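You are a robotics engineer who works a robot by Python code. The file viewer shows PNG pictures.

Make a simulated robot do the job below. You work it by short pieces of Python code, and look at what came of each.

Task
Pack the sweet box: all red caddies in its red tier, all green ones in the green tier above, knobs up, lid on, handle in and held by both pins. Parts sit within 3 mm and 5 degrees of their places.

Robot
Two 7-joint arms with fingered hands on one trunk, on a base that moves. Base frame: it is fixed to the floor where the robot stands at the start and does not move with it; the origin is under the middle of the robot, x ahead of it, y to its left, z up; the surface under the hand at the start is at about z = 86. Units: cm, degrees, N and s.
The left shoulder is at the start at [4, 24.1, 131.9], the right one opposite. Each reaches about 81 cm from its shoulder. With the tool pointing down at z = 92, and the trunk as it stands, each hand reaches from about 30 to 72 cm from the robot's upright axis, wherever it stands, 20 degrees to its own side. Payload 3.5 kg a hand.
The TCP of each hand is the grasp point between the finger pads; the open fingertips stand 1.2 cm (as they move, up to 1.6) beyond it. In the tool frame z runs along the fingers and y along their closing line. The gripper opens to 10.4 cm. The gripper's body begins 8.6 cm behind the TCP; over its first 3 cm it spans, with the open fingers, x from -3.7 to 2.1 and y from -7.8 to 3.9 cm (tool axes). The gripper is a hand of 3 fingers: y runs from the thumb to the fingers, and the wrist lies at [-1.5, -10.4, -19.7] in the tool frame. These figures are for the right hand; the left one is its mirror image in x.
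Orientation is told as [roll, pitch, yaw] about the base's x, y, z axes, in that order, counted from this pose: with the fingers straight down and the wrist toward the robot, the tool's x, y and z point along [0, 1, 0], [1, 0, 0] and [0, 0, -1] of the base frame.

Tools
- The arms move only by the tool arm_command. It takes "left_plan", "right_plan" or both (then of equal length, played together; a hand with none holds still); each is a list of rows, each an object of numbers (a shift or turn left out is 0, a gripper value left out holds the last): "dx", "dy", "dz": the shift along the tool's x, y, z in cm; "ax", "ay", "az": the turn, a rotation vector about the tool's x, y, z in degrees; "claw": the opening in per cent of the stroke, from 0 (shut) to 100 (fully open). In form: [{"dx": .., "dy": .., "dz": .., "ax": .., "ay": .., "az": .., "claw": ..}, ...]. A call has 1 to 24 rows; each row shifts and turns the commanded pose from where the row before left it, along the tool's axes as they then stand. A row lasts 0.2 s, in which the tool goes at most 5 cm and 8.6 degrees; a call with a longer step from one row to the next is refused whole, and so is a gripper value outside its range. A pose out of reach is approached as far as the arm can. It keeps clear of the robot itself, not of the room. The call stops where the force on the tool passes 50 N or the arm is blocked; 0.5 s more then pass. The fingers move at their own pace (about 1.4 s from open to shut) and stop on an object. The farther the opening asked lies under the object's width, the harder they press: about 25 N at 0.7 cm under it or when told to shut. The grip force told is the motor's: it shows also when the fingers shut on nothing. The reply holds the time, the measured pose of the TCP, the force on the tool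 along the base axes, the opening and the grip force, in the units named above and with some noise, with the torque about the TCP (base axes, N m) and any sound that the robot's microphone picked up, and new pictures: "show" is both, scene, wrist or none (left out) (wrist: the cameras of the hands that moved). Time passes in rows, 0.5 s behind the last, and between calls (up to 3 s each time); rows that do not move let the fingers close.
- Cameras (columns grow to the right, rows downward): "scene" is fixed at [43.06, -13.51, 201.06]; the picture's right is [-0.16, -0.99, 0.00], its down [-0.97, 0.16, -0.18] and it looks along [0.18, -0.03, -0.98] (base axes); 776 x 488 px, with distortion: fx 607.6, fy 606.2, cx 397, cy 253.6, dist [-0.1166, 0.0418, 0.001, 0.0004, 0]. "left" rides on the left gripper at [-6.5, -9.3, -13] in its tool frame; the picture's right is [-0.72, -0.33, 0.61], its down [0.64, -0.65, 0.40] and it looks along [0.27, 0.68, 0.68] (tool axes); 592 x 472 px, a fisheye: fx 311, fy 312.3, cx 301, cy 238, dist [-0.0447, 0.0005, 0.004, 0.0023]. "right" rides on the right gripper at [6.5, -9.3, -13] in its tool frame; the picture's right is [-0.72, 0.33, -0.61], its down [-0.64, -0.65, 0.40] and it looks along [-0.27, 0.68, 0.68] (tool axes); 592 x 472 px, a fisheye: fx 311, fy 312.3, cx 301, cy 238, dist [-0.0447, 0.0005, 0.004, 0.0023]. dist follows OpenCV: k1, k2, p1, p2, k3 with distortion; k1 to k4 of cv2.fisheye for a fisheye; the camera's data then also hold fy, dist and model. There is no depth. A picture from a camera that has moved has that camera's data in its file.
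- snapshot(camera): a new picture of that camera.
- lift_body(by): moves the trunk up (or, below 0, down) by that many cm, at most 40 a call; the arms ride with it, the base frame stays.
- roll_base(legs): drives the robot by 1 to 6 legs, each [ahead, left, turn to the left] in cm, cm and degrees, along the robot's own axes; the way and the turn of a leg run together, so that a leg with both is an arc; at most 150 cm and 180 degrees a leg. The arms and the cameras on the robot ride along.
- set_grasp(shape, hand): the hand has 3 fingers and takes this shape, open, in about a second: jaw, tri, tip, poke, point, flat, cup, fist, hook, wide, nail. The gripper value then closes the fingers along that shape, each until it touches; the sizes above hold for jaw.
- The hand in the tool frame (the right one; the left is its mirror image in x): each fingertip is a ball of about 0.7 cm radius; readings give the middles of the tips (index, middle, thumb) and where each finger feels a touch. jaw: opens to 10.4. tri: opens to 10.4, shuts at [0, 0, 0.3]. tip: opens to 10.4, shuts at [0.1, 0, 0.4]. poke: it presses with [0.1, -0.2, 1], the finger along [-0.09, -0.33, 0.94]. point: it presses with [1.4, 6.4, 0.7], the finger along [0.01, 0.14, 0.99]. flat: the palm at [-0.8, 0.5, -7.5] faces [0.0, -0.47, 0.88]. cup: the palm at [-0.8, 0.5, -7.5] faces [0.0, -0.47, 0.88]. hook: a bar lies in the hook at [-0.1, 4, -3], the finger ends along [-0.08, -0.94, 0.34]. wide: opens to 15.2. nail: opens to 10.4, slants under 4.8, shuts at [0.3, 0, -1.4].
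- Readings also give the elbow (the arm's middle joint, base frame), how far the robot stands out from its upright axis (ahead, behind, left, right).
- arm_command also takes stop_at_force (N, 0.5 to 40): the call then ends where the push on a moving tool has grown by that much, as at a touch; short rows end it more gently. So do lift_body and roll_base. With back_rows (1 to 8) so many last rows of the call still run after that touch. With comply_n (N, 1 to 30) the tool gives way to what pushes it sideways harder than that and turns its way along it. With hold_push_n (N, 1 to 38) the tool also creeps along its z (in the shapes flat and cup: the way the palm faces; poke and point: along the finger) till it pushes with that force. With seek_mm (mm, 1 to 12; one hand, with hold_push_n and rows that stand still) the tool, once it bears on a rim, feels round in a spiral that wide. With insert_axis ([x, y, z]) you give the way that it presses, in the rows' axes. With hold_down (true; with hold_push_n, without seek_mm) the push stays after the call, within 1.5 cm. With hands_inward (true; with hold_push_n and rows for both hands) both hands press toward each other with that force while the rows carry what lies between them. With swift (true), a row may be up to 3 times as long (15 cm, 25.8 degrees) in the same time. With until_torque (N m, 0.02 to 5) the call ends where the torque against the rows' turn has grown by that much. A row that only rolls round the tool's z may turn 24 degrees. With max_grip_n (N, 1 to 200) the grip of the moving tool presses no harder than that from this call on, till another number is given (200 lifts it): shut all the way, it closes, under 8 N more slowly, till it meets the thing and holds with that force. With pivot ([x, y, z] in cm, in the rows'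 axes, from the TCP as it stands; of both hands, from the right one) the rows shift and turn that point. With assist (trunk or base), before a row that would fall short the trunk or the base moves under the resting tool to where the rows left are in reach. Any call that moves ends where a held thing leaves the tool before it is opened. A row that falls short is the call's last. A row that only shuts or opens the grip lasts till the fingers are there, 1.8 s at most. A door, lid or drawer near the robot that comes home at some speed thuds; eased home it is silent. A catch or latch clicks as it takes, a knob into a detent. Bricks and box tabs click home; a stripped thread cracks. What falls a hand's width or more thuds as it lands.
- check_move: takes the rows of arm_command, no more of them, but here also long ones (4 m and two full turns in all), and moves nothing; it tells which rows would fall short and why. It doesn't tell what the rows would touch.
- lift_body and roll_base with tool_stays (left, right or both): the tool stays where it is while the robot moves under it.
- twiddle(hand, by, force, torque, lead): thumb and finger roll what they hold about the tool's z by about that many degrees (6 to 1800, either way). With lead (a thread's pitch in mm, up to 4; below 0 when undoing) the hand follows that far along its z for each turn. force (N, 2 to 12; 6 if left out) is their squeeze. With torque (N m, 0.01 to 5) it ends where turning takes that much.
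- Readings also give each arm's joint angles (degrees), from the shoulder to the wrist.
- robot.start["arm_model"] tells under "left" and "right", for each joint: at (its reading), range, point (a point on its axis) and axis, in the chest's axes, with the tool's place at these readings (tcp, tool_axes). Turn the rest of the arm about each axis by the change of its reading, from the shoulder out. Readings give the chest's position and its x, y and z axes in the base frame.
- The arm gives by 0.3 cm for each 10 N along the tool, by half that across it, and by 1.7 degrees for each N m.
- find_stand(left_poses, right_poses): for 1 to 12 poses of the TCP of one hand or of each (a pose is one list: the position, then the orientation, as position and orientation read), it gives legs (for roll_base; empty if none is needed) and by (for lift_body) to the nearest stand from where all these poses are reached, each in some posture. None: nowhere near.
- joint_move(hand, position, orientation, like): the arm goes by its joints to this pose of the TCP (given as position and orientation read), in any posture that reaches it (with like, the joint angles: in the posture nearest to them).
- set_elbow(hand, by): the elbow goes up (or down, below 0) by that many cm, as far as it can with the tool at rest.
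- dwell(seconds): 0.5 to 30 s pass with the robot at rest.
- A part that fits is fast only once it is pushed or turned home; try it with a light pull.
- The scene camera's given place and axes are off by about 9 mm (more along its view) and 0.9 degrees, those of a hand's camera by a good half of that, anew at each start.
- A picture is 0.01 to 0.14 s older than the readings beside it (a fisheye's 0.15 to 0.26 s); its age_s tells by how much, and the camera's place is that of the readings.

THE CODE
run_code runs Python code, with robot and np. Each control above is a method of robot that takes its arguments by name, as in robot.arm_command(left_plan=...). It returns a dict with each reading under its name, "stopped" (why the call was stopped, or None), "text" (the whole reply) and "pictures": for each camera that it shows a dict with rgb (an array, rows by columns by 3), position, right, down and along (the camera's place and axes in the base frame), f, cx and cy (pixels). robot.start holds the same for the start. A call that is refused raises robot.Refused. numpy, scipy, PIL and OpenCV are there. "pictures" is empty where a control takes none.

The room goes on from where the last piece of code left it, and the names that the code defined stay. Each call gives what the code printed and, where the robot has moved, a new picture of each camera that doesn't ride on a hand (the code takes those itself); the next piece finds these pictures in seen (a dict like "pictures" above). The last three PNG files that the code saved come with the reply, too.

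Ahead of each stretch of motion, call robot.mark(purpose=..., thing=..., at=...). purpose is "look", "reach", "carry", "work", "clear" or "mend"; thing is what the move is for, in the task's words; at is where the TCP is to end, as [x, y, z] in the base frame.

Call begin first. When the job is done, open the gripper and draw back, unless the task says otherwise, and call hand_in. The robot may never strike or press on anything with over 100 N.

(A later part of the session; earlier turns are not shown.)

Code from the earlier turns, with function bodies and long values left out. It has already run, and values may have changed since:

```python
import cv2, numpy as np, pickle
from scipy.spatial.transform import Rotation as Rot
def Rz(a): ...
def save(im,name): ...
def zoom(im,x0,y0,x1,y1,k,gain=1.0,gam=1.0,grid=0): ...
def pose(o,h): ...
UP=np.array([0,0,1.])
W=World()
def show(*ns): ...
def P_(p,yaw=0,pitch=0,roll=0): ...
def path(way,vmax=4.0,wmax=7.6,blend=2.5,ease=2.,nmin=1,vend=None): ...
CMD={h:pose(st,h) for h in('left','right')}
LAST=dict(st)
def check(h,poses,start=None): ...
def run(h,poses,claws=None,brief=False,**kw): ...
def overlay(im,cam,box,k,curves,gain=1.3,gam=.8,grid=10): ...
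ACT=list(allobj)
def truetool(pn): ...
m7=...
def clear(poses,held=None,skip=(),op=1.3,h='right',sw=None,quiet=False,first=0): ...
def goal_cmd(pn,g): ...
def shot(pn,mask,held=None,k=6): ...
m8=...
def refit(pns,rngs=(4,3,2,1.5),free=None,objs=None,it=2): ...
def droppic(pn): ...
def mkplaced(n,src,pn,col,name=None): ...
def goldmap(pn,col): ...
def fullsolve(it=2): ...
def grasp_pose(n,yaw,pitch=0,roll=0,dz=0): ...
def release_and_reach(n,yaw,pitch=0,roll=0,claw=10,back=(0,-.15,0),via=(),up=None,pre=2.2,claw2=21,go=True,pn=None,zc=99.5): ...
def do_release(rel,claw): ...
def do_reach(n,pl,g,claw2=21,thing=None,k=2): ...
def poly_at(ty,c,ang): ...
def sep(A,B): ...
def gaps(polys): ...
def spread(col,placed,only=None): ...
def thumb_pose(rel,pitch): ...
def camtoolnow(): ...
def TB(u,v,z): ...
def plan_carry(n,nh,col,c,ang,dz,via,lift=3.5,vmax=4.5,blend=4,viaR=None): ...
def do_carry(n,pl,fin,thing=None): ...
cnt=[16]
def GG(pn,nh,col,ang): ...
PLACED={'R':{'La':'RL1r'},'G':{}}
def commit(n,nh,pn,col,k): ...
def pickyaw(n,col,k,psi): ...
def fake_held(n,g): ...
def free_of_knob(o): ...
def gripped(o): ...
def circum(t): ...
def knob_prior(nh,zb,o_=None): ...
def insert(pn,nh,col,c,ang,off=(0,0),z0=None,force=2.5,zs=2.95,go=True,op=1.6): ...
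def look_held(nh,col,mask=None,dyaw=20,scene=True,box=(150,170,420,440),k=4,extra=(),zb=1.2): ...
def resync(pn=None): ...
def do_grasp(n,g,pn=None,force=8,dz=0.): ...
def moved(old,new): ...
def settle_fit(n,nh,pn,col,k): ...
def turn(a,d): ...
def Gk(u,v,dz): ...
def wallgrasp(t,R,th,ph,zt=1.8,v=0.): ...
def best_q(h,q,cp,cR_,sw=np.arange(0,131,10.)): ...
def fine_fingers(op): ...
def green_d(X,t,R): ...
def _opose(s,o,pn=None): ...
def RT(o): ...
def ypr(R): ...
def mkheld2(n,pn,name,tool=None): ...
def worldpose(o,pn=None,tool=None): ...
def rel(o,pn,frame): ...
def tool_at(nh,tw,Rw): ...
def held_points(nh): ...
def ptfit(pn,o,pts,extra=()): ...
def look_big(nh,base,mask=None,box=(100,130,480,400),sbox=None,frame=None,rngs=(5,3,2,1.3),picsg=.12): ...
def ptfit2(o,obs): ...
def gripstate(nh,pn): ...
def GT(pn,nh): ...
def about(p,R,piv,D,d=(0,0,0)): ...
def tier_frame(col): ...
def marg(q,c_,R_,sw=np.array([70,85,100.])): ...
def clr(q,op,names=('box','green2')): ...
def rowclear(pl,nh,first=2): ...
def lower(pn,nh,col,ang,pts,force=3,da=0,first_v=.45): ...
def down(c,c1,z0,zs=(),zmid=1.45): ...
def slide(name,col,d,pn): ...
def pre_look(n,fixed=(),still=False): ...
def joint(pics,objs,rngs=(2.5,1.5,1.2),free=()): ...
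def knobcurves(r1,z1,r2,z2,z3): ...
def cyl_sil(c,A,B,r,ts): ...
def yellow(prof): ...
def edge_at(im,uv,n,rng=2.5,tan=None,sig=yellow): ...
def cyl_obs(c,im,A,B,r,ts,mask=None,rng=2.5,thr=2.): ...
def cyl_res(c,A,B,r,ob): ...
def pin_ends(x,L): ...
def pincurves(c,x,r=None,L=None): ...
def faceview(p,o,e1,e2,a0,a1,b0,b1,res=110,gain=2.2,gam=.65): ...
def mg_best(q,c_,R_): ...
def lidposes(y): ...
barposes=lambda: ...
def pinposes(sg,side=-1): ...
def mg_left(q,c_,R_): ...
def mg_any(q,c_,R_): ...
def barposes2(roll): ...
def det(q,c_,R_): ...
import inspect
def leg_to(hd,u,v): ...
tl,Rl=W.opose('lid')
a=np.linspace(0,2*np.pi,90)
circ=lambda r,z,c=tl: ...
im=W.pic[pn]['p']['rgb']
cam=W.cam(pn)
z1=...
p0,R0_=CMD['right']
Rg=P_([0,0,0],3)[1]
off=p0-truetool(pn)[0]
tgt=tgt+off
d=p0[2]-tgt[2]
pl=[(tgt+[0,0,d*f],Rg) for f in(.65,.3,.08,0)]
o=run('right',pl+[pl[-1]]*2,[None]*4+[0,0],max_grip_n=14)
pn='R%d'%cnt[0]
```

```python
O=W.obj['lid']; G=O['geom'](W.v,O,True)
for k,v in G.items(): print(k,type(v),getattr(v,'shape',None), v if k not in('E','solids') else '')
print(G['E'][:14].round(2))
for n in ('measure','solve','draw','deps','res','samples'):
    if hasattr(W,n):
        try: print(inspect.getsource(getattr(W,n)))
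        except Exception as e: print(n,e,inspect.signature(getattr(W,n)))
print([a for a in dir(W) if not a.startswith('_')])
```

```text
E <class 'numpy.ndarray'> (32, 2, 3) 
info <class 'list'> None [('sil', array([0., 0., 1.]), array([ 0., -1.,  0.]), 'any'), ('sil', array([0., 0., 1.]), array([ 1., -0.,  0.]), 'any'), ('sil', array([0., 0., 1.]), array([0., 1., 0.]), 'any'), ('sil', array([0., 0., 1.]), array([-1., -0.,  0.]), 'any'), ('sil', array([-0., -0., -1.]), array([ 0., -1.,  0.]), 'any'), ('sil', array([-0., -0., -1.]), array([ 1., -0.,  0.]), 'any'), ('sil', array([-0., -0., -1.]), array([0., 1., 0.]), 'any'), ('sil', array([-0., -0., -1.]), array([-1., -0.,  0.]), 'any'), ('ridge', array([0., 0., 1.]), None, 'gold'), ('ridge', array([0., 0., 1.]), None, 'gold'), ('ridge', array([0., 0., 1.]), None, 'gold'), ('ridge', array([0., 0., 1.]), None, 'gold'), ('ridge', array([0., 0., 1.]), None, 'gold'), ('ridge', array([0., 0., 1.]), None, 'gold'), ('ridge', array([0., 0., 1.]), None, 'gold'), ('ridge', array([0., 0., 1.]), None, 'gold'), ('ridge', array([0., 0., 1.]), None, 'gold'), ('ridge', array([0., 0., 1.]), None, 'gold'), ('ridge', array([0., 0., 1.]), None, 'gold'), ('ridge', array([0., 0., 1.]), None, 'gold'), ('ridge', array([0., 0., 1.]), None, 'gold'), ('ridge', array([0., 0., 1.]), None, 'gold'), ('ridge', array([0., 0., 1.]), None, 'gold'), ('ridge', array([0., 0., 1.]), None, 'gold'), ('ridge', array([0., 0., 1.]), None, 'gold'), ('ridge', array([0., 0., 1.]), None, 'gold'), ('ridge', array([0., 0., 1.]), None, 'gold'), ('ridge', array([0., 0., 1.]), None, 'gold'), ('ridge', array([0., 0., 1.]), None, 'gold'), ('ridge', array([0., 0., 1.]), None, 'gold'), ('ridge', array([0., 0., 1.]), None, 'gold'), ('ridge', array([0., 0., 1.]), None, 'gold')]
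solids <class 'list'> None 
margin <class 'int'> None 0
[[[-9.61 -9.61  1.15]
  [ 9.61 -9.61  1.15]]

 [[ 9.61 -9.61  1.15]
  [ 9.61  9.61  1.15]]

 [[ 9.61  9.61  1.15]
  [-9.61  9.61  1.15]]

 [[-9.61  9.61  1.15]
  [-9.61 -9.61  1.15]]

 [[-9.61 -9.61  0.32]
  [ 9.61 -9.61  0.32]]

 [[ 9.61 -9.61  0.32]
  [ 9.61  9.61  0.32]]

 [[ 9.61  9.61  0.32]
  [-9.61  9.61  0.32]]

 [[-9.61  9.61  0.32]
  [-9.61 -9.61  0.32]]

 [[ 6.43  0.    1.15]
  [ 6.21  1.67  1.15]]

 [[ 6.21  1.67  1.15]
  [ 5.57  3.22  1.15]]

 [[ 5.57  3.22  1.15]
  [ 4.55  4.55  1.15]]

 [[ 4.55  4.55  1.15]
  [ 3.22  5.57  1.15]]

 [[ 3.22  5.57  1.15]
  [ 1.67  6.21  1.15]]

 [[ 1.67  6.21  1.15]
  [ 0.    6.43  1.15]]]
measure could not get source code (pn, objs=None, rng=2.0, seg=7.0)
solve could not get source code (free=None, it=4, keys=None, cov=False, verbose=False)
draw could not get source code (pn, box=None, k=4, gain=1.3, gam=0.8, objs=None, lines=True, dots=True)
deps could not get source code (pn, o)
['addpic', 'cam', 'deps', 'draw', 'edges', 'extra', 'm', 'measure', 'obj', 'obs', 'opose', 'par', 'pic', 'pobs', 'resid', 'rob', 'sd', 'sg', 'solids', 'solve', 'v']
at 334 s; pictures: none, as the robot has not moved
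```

```python
types={}
for o_,O in W.obj.items():
    try:
        G=O['geom'](W.v,O,True)
        for i in G['info']: types.setdefault((i[0],i[3]),(o_,i))
    except Exception as e: pass
for k,v in types.items(): print(k,v)
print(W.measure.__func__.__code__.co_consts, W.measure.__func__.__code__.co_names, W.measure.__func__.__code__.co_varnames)
ob=W.obs[('R80','lid')]; print(type(ob), ob.keys() if hasattr(ob,'keys') else [np.shape(x) for x in ob])
G=O['geom'](W.v,W.obj['lid'],True) if False else W.obj['lid']['geom'](W.v,W.obj['lid'],True)
print([(N.shape,D.round(2)) for N,D in G['solids']])
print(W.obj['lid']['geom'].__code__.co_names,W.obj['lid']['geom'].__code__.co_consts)
```

```text
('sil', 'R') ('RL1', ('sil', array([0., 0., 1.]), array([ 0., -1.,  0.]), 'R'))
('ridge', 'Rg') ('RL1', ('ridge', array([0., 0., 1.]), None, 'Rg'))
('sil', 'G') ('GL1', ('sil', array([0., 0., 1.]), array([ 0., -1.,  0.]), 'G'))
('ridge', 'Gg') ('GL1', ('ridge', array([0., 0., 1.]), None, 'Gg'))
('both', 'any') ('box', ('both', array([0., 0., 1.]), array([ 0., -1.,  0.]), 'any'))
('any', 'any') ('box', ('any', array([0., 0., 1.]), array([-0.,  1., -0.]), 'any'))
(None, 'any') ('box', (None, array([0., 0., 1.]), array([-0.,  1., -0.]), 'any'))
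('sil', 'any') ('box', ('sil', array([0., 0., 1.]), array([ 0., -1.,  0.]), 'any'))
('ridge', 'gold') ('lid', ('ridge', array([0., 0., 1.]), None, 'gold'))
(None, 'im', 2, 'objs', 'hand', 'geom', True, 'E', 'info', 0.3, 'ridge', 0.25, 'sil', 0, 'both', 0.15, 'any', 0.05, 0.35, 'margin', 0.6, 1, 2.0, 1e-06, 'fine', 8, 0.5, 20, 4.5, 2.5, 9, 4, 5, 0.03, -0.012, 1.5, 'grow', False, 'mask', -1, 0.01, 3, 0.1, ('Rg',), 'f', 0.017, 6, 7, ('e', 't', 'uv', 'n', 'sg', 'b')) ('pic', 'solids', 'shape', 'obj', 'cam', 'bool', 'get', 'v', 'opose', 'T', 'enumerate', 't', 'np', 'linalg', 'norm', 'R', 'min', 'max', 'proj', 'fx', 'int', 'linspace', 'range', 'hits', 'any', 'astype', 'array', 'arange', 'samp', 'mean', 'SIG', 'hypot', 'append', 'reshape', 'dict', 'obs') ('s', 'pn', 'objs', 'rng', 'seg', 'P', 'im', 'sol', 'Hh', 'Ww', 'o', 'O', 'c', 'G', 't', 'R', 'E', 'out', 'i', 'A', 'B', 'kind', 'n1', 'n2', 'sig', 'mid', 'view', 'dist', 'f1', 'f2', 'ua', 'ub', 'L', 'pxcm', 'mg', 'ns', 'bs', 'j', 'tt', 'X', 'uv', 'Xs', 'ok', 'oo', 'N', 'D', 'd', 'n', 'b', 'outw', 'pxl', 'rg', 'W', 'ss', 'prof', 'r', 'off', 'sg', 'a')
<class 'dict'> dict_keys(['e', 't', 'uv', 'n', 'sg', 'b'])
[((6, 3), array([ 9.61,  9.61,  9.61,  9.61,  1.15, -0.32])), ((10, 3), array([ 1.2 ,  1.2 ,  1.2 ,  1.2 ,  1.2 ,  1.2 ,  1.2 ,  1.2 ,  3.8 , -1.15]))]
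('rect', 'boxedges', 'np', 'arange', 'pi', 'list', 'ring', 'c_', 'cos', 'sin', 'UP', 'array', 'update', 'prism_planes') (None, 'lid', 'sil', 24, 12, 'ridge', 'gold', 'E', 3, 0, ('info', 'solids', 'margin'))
at 334 s; pictures: none, as the robot has not moved
```

```python
_lidg=W.obj['lid']['geom']
W.par('lring',[6.17,6.63],[.3,.3])
def lidgeom2(v,O,full=False):
    G=_lidg(v,O,full); z=v['lid'][2]; n=36; a=np.arange(n+1)*2*np.pi/n; E=[G['E'][:8]]; info=list(G['info'][:8]) if full else None
    for j,r in enumerate(v['lring']):
        P=np.c_[np.cos(a),np.sin(a),0*a]*r*1.002+[0,0,z]; E.append(np.stack([P[:-1],P[1:]],1))
        if full:
            for i in range(n):
                m=(a[i]+a[i+1])/2; info.append(('any',UP,np.array([np.cos(m),np.sin(m),0])*(1 if j else -1),'any'))
    G=dict(G,E=np.concatenate(E))
    if full: G['info']=info
    return G
W.obj['lid3']=dict(W.obj['lid'],geom=lidgeom2,shape=['lid','lring']); W.par('pose:lid3',W.v['pose:lid'],[.5,.5,0,3,0,0])
for p_ in ('R80',pn): W.pic[p_]['objs']=[o_ for o_ in W.pic[p_]['objs'] if not o_.startswith('lid')]+['lid3']
for rng in (2.5,2,1.5):
    W.measure('R80',['lid3'],rng=rng)
    m=W.solve(['pic:R80','lring'],it=2,keys=[('R80','lid3')])
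show('pic:R80','lring')
save(W.draw('R80',(30,150,400,472),3,1.3,.75,objs=['lid3']),'a.png')
W.obj['lid4']=dict(W.obj['lid3']); W.par('pose:lid4',W.v['pose:lid'],[.5,.5,.2,3,2,2]); W.pic[pn]['objs']=[o_ for o_ in W.pic[pn]['objs'] if not o_.startswith('lid')]+['lid4']
refit([pn],(3,2,1.3),free=['pose:lid4'],objs=['lid4']); show('pose:lid4')
save(W.draw(pn,(30,120,430,472),3,1.3,.75,objs=['lid4']),'b.png')
```

```text
pic:R80 [-0.15 -0.06  0.19 -0.05  0.05  0.06] +- [0.04 0.03 0.02 0.08 0.09 0.08]
lring [6.17 6.6 ] +- [0.01 0.01]
pose:lid4 [92.76 15.03 -0.02 -7.25  0.42  0.2 ] +- [0.01 0.01 0.01 0.09 0.1  0.12]
at 334 s; pictures: a.png, b.png
```

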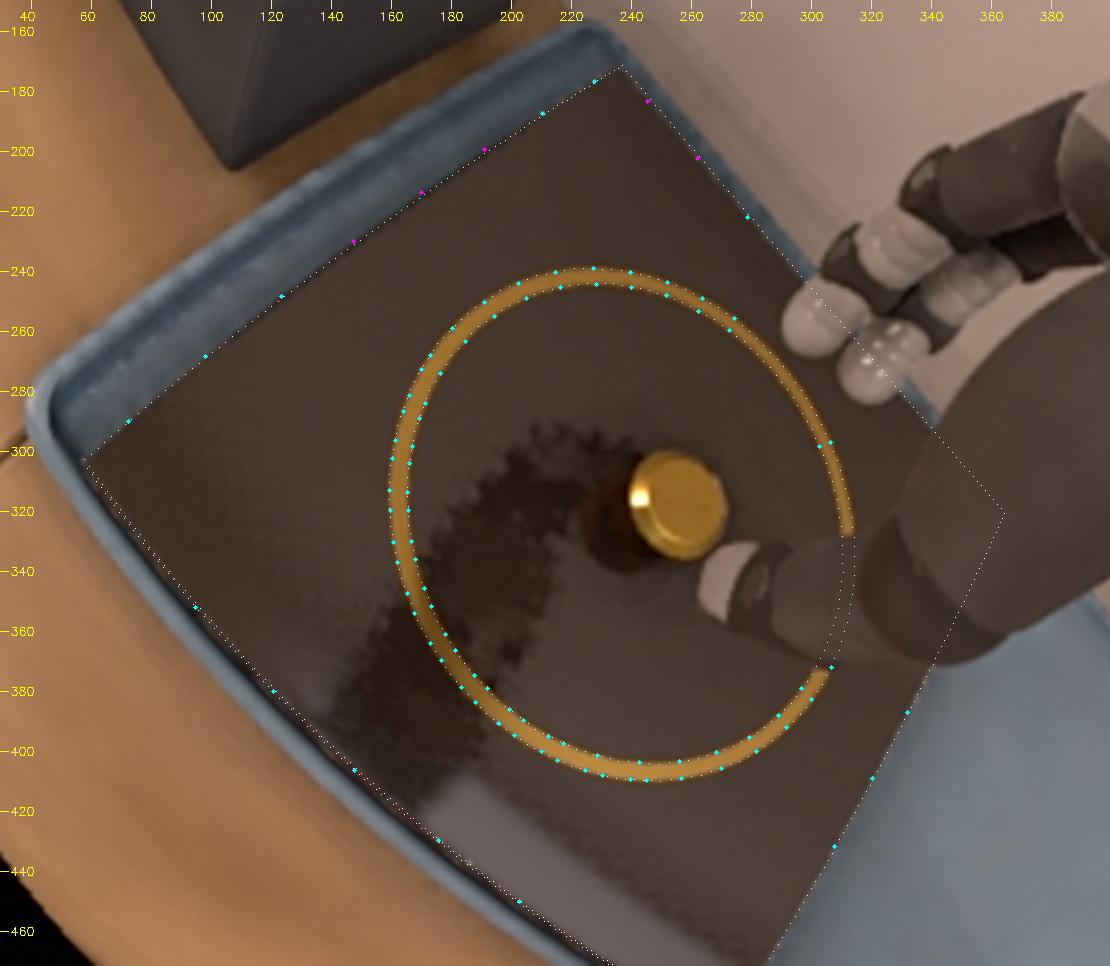

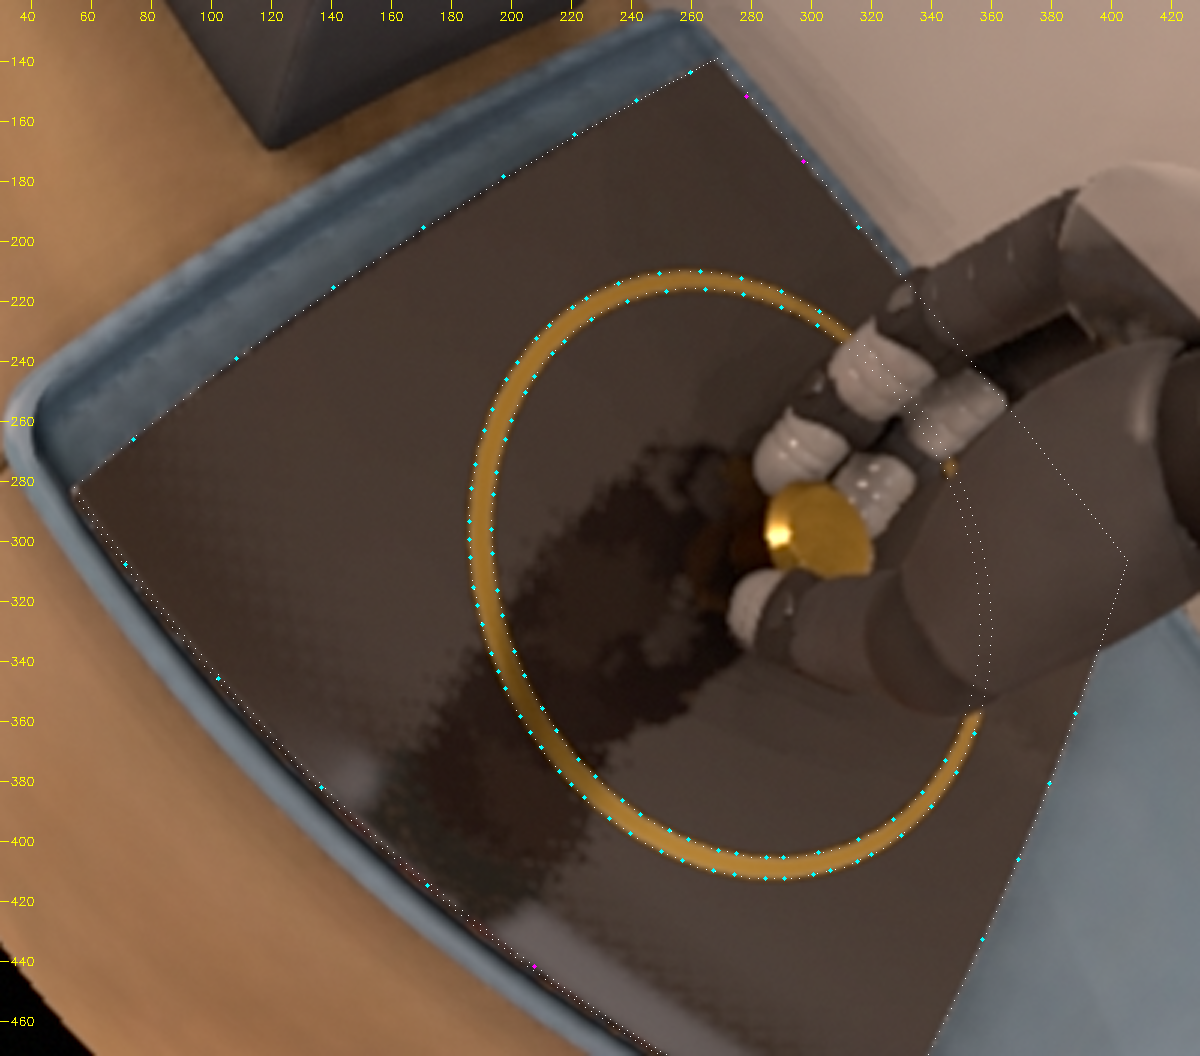

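```python
W.obj['lid4']['zref']=[('ztray',0)]
nh=mkheld2('lid4',pn,'lidh'); ACT.remove('lid')
tb,Rb=W.opose('box'); tg,Rg2=W.opose('green2'); print(tb,tg,ypr(Rb),ypr(Rg2),W.v['green'])
zrim=tg[2]+W.v['green'][1]; print('rim',zrim)
resync(pn); p0,R0_=CMD['right']
Rl_=Rz(ypr(Rg2)[0])
hov=tool_at(nh,np.r_[tg[:2],106.1],Rl_); fin=tool_at(nh,np.r_[tg[:2],zrim-.35],Rl_); print(hov[0],fin[0])
way=[(p0,R0_),(p0+[-.3,0,4],R0_),(p0+[-5,-.6,15],hov[1]),(hov[0]+12*Rb[:,0]+[0,0,.6],hov[1]),hov]
pl=path(way,vmax=3.4,blend=3,ease=1.2); print(len(pl))
for q in pl: print(q[0].round(1),end=' ')
print(); check('right',pl); clear(pl,nh,op=1.7,first=1); rowclear(pl,nh,1)
```

```text
[63.76 11.03 86.44] [63.79 11.13 92.39] (np.float64(-4.4016066777991245), array([0., 0.])) (np.float64(-4.289714003294853), array([0., 0.])) [0.4  5.64 0.95]
rim 98.02898564760744
resync [ 0.    0.25 -0.06]
[ 63.7   11.34 108.58] [ 63.7   11.34 100.16]
14
[92.6 15.2 90.5] [92.  15.2 93.6] [90.9 15.  96.6] [89.6 14.9 99.6] [ 88.3  14.7 102.5] [ 86.1  14.1 104.7] [ 83.3  13.1 106. ] [ 80.5  12.1 107.1] [ 77.7  11.1 108.3] [ 74.6  10.6 109. ] [ 71.4  10.7 109. ] [ 68.2  11.  108.8] [ 65.   11.2 108.6] [ 63.7  11.3 108.6] 
check: every row is in reach
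clear {'tips': (5.79, 'table', 1), 'hand': (6.46, 'GPp0', 1), 'held': (1.41, 'box7', 13), 'arm': (5.53, 'box12', 1)} swivel 92.0 min joint margin 15
[(2.94, 'wall'), (3.81, 'GL1p0'), (3.14, 'GL1p0'), (4.54, 'GPp0'), (5.24, 'GS2p1'), (5.78, 'green23'), (4.96, 'box8'), (2.48, 'box8'), (1.85, 'box8'), (1.8, 'box8'), (1.64, 'box8'), (1.48, 'box8'), (1.41, 'box7')]
at 334 s; pictures: scene
```

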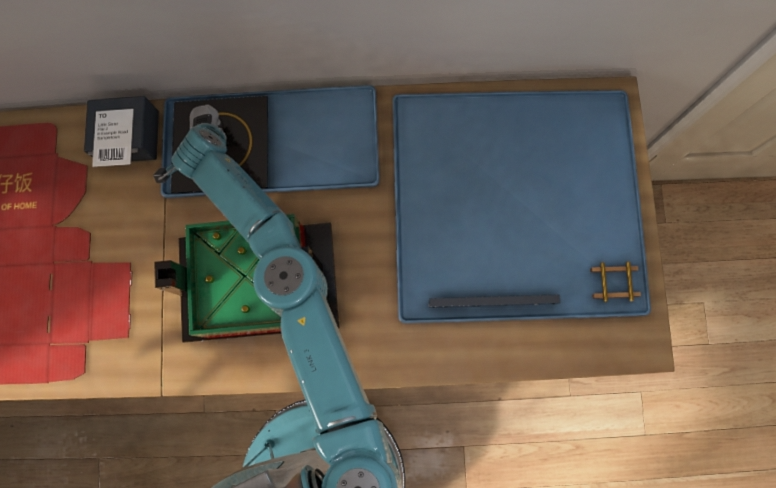

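```python
robot.mark(purpose='carry',thing='lid',at=[float(x) for x in fin[0]])
pl=[(p0+[0,0,.45],R0_)]+pl
o=run('right',pl+[pl[-1]]*3)
pn,nh=look_big(nh,'lid',box=(0,60,480,472),sbox=(130,190,360,370),frame=(np.r_[tg[:2],zrim],Rl_))
```

```text
right t 337.7 pos [ 63.81  11.25 108.73] ori [-0.3, 0.2, 5.7] err [ 0.11 -0.09  0.15] [-0.12  0.17 -0.09] F [0.2, 0.0, -2.3] T [0.03, 0.0, -0.04] open 1.67 grip 13.7
   q [113.9, 47.5, -86.8, 128.5, 70.7, -96.2, 89.6] elbow [55.16, -18.93, 125.23] tips [[0.91, 1.32, 0.42], [-0.86, 1.68, 0.43], [-0.04, -1.56, 0.21]]
    left_mean force : [-0.08, 0.23, 0.01]
    right_mean force : [-0.16, -0.34, -3.06]
    right_touch : [[0.61, 1.05, 0.29], [-0.7, 1.28, 0.4], [0.06, -1.04, 0.19]]
    right joints allow a turn about the tool's z of : [120.0, -230.0]
Traceback (most recent call last):
  File "code205", line 4, in <module>
    pn,nh=look_big(nh,'lid',box=(0,60,480,472),sbox=(130,190,360,370),frame=(np.r_[tg[:2],zrim],Rl_))
          ~~~~~~~~^^^^^^^^^^^^^^^^^^^^^^^^^^^^^^^^^^^^^^^^^^^^^^^^^^^^^^^^^^^^^^^^^^^^^^^^^^^^^^^^^^^
  File "code114", line 7, in look_big
    sceneshot(sn,new,tool=truetool(pn)); refit([sn],(2.5,1.5,1.2),free=['pose:'+new],objs=[new]); refit([pn],(2,1.3),free=['pose:'+new],objs=[new])
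    ~~~~~~~~~^^^^^^^^^^^^^^^^^^^^^^^^^^
  File "code39", line 11, in sceneshot
    takepic(pn,'scene',k,objs=ACT+([held] if held else [])); W.pic[pn]['mask']=robot_mask(W.cam(pn),(488,776),LAST)
                                                                               ~~~~~~~~~~^^^^^^^^^^^^^^^^^^^^^^^^^^
  File "code39", line 8, in robot_mask
    uv=cam.proj(circ(x[:3],x[3]+grow,x[:3]-cam.t,16)); cv2.fillConvexPoly(m,cv2.convexHull(uv.astype(np.int32)),1)
                ~~~~^^^^^^^^^^^^^^^^^^^^^^^^^^^^^^^^
TypeError: <lambda>() takes from 2 to 3 positional arguments but 4 were given
at 338 s; pictures: scene
```

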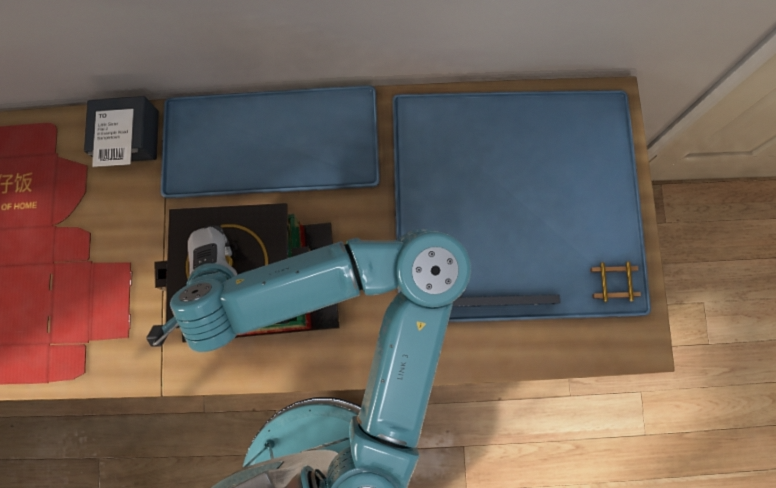

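```python
def circ(c,r,nrm=(0,0,1),n=60):
    nrm=np.array(nrm,float); nrm/=np.linalg.norm(nrm); e1=np.cross(nrm,[1,0,0] if abs(nrm[0])<.9 else [0,1,0]); e1/=np.linalg.norm(e1); e2=np.cross(nrm,e1)
    t_=np.arange(n)*2*np.pi/n; return np.array(c)+r*(np.cos(t_)[:,None]*e1+np.sin(t_)[:,None]*e2)
for k_ in G_ if False else list(PLACED['G'].values()):
    if k_ in ACT: ACT.remove(k_)
print(ACT)
FR=(np.r_[tg[:2],zrim],Rl_)
pn,nh=look_big(nh,'lid',box=(0,60,480,472),sbox=(130,190,360,370),frame=FR)
```

```text
['box', 'bar', 'green2']
pic:R83 [-0.09  0.06  0.02  0.22  0.12 -0.02] +- [0.03 0.04 0.02 0.07 0.07 0.06]
pose:lidh83 [ 0.04 -0.17 -2.47 -2.69  1.14  1.78] +- [0.01 0.   0.01 0.05 0.07 0.07]
rel (array([-0.1 , -0.06,  8.2 ]), np.float64(-2.66), array([1.03, 1.71]))
at 338 s; pictures: a.png, b.png
```

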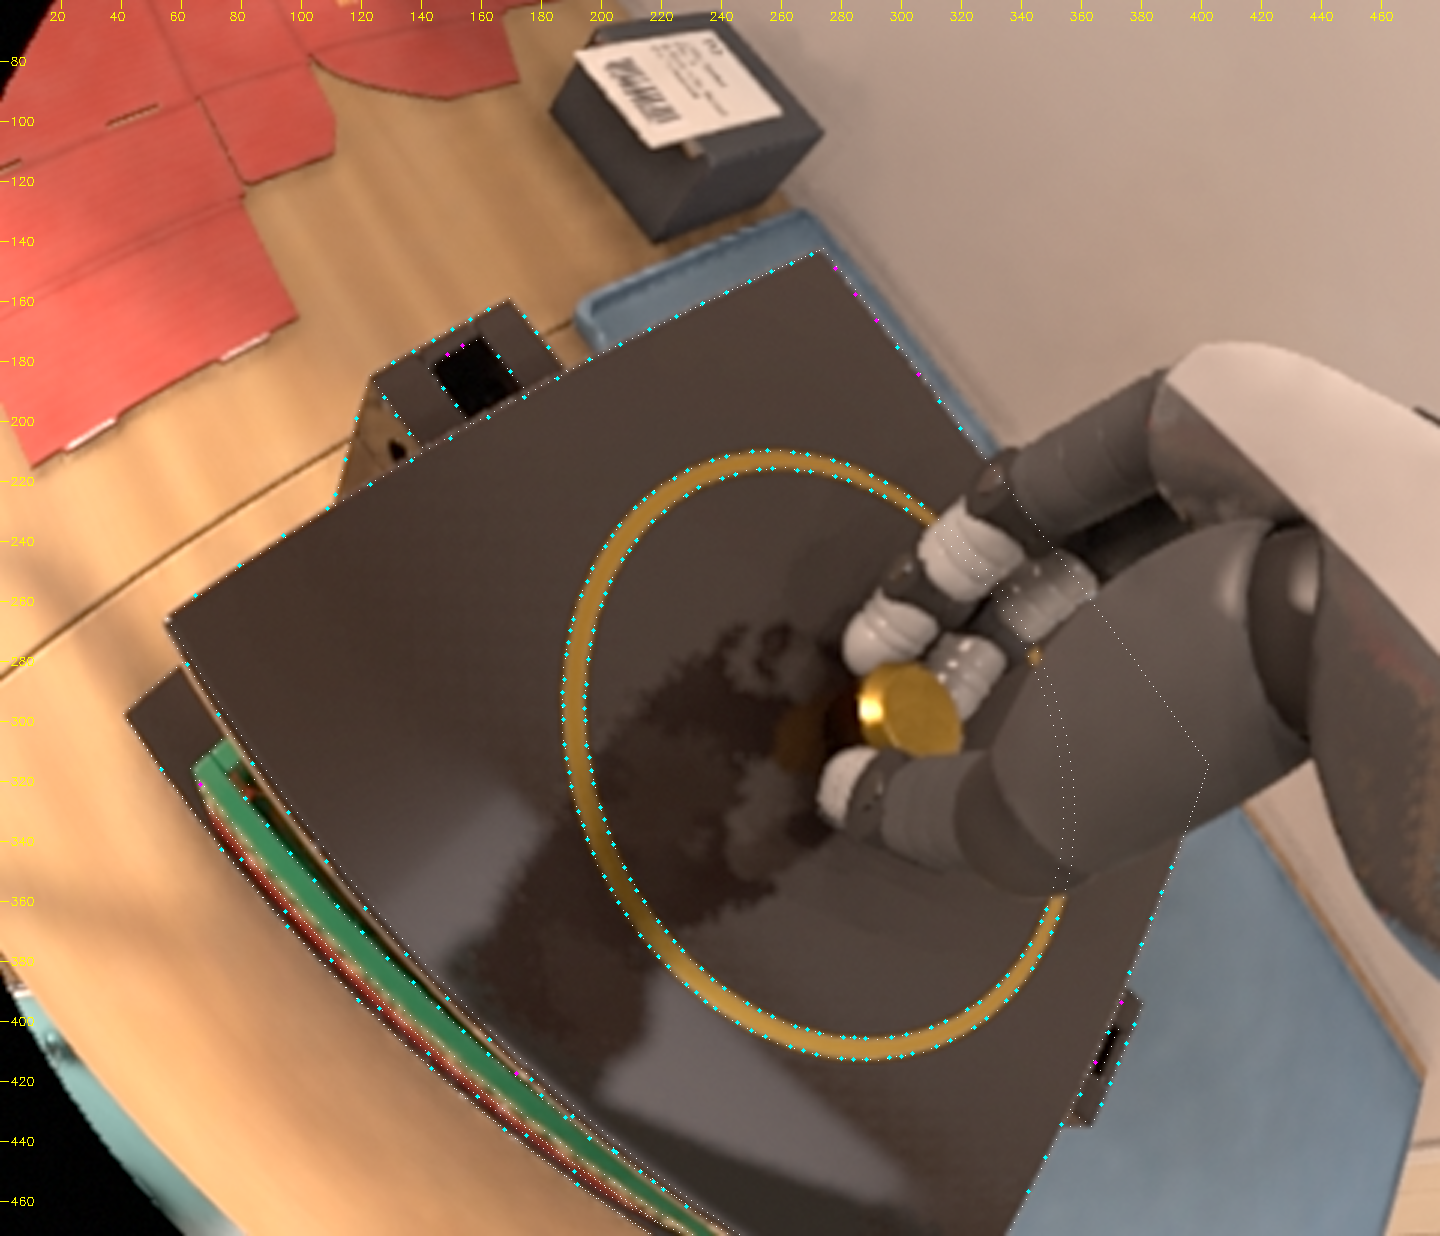

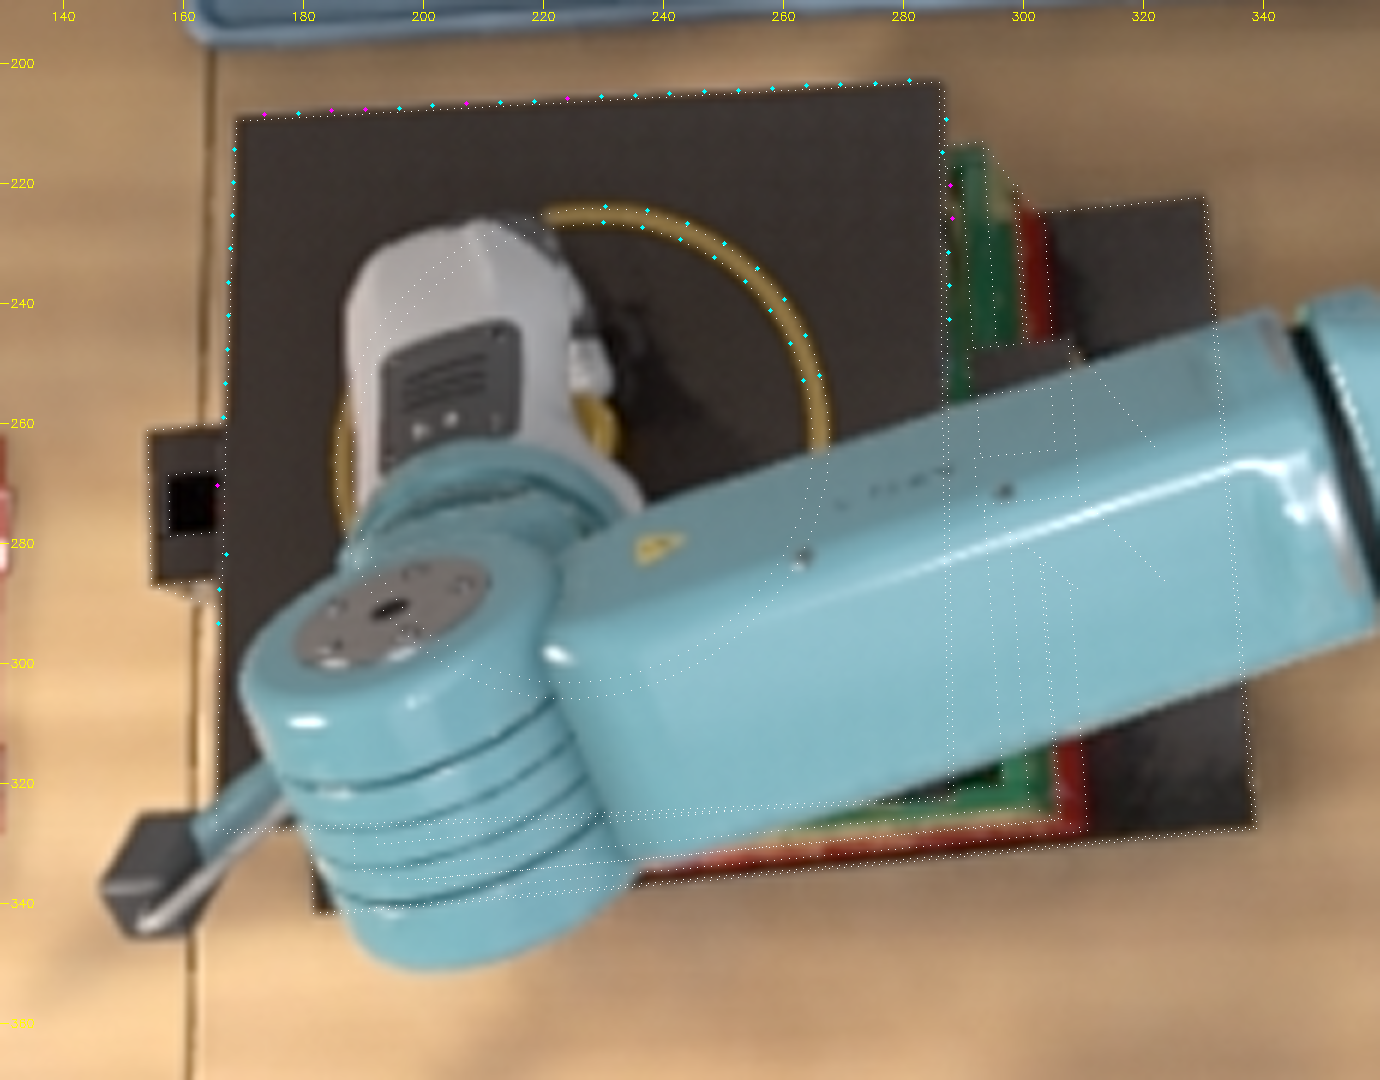

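```python
g=goal_cmd(pn,tool_at(nh,np.r_[tg[:2],zrim+.6],Rl_)); p0,R0_=CMD['right']
print(g[0]-p0, np.degrees(Rot.from_matrix(g[1]@R0_.T).as_rotvec()))
from scipy.spatial.transform import Slerp
sl=Slerp([0,1],Rot.from_matrix([R0_,g[1]]))
d=p0[2]-g[0][2]
pl=[(np.r_[p0[:2]+(g[0][:2]-p0[:2])*f,p0[2]-dz],sl(f).as_matrix()) for f,dz in ((.55,.2),(1,.7),(1,1.7),(1,3.1),(1,4.7),(1,6.1),(1,d-.45),(1,d))]
check('right',pl)
o=run('right',pl+[pl[-1]]*3)
pn,nh=look_big(nh,'lid',box=(0,60,480,472),sbox=(130,190,360,370),frame=FR)
```

```text
[ 0.02  0.09 -7.6 ] [-1.11 -1.66  2.66]
check: every row is in reach
right t 340.0 pos [ 63.63  11.32 100.98] ori [-1.8, -1.3, 8.7] err [-0.1  -0.11  0.  ] [-0.32  0.15  0.23] F [0.0, 0.4, -3.2] T [0.0, 0.04, -0.01] open 1.67 grip 14.1
   q [104.2, 48.3, -93.1, 132.8, 56.0, -91.9, 92.2] elbow [55.65, -19.04, 121.17] tips [[0.91, 1.32, 0.42], [-0.86, 1.68, 0.43], [-0.04, -1.56, 0.21]]
    left_mean force : [0.28, -0.01, -0.33]
    right_mean force : [0.06, 0.31, -2.44]
    right_touch : [[0.66, 0.98, 0.26], [-0.85, 1.17, 0.39], [-0.12, -1.12, 0.22]]
    right joints allow a turn about the tool's z of : [90.0, -240.0]
pic:R84 [-0.06 -0.    0.01  0.02 -0.01  0.01] +- [0.02 0.03 0.01 0.07 0.05 0.03]
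pose:lidh84 [ 0.02 -0.14 -2.46 -2.84  1.77  2.11] +- [0.01 0.   0.01 0.06 0.07 0.07]
rel (array([0.03, 0.02, 0.51]), np.float64(-0.07), array([0.37, 0.57]))
at 340 s; pictures: scene, a.png, b.png
```

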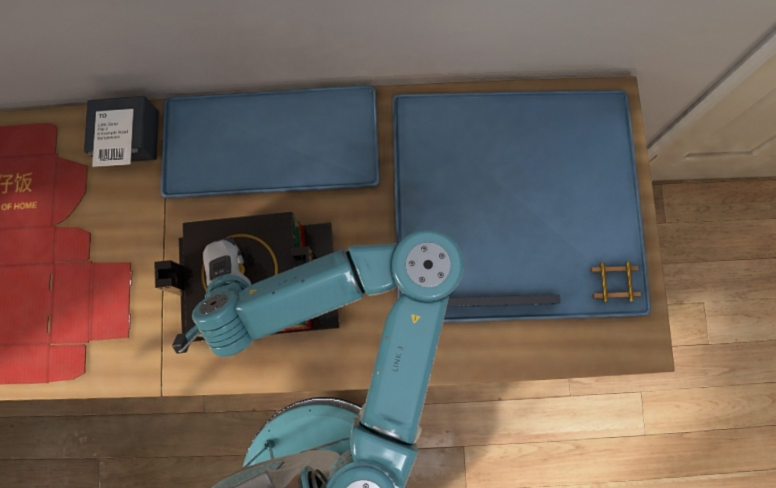

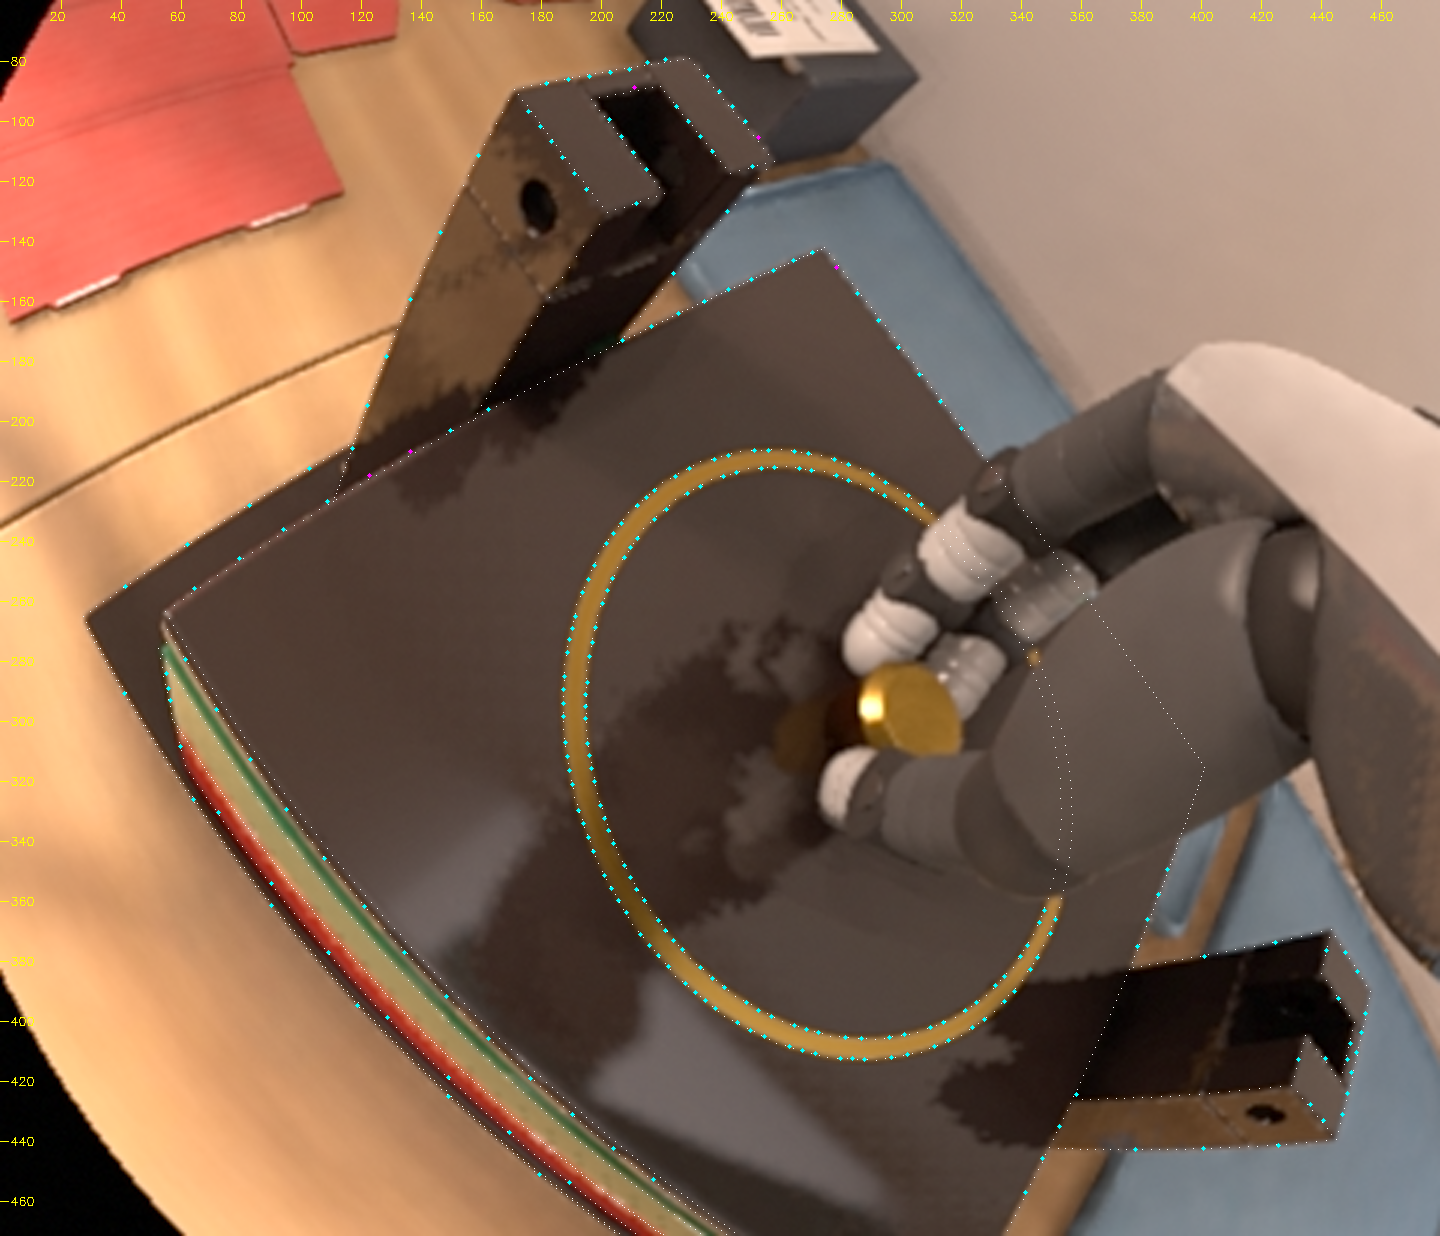

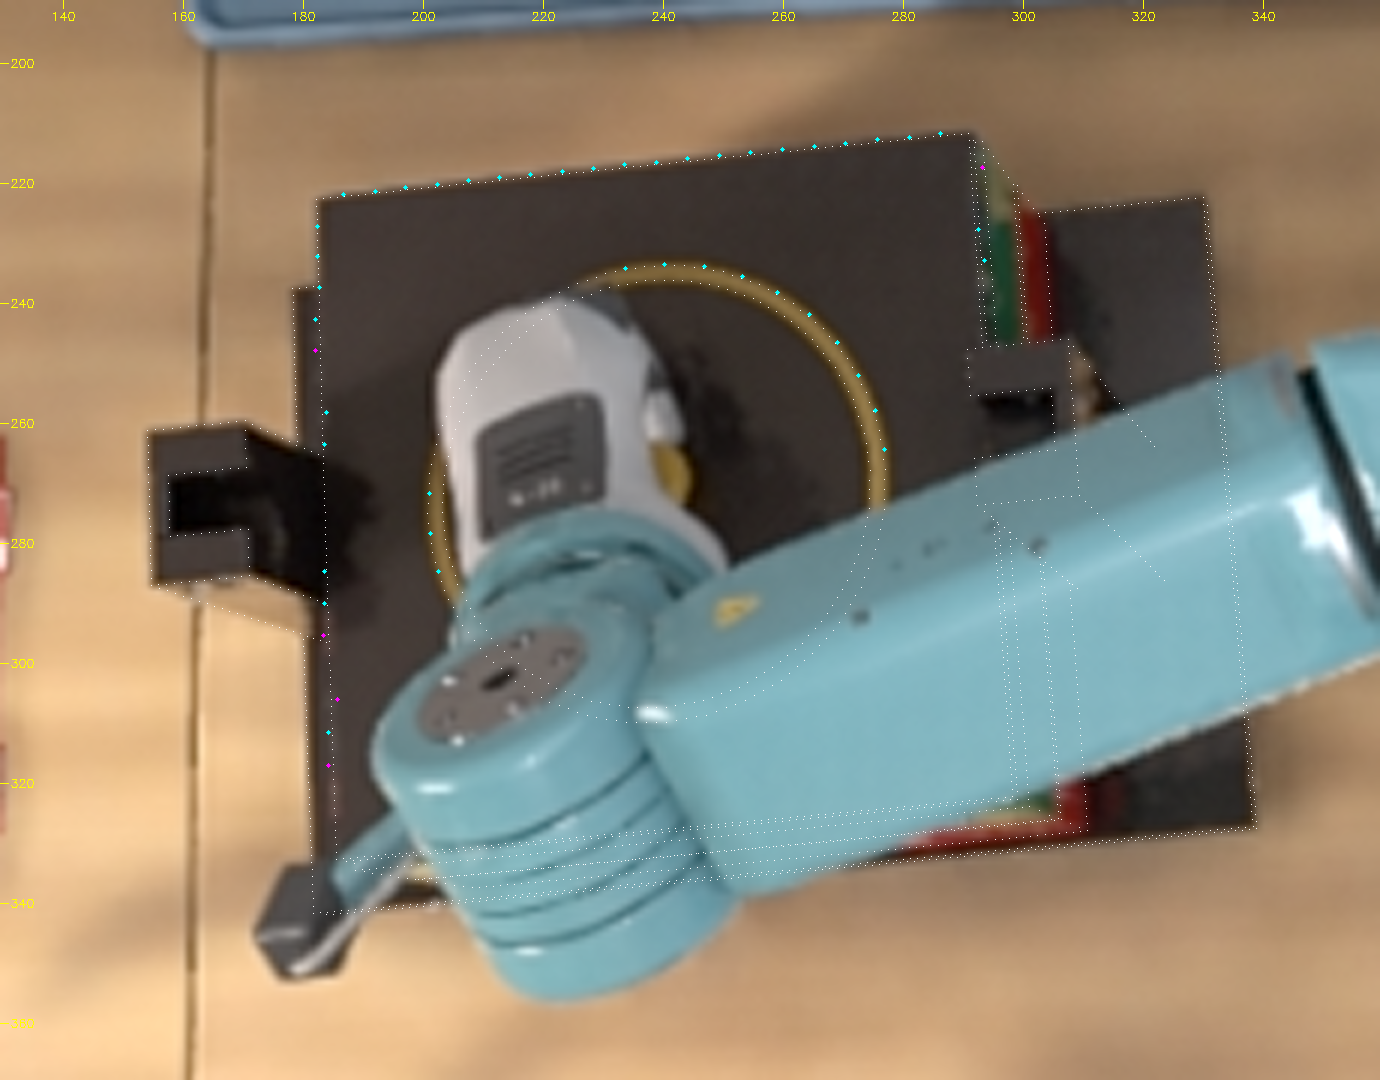

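```python
g=goal_cmd(pn,tool_at(nh,np.r_[tg[:2],zrim-.5],Rl_)); p0,R0_=CMD['right']
print(g[0]-p0, np.degrees(Rot.from_matrix(g[1]@R0_.T).as_rotvec()))
d=p0[2]-g[0][2]
pl=[(np.r_[g[0][:2],p0[2]-d*f],g[1]) for f in (.15,.35,.55,.7,.85,1)]
o=run('right',pl+[pl[-1]]*2,stop_at_force=5)
pn,nh=look_big(nh,'lid',box=(0,60,480,472),sbox=(130,190,360,370),frame=FR)
```

```text
[-0.06 -0.   -1.01] [-0.41 -0.54  0.07]
right t 341.8 pos [ 63.62  11.34 100.16] ori [-2.0, -1.9, 8.4] err [-0.05 -0.09  0.19] [-0.02  0.07 -0.15] F [-0.6, 1.1, 2.2] T [-0.02, 0.0, 0.01] open 1.7 grip 14.0
   q [104.7, 48.0, -95.2, 133.5, 54.5, -91.4, 93.7] elbow [55.75, -19.05, 121.55] tips [[0.91, 1.32, 0.42], [-0.86, 1.68, 0.43], [-0.08, -1.51, 0.14]]
    left_mean force : [0.12, -0.06, 0.18]
    right_mean force : [-0.12, -0.52, 1.4]
    right_touch : [[0.62, 1.01, 0.27], [-0.78, 1.16, 0.44], [-0.07, -1.08, 0.24]]
    right joints allow a turn about the tool's z of : [110.0, -250.0]
pic:R85 [-0.09 -0.06  0.26  0.03 -0.1  -0.05] +- [0.02 0.03 0.01 0.07 0.05 0.03]
pose:lidh85 [-0.01 -0.17 -2.41 -2.69  1.79  2.52] +- [0.01 0.   0.01 0.06 0.07 0.07]
rel (array([-0.11,  0.01, -0.27]), np.float64(0.1), array([0.43, 0.47]))
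at 342 s; pictures: scene, a.png, b.png
```

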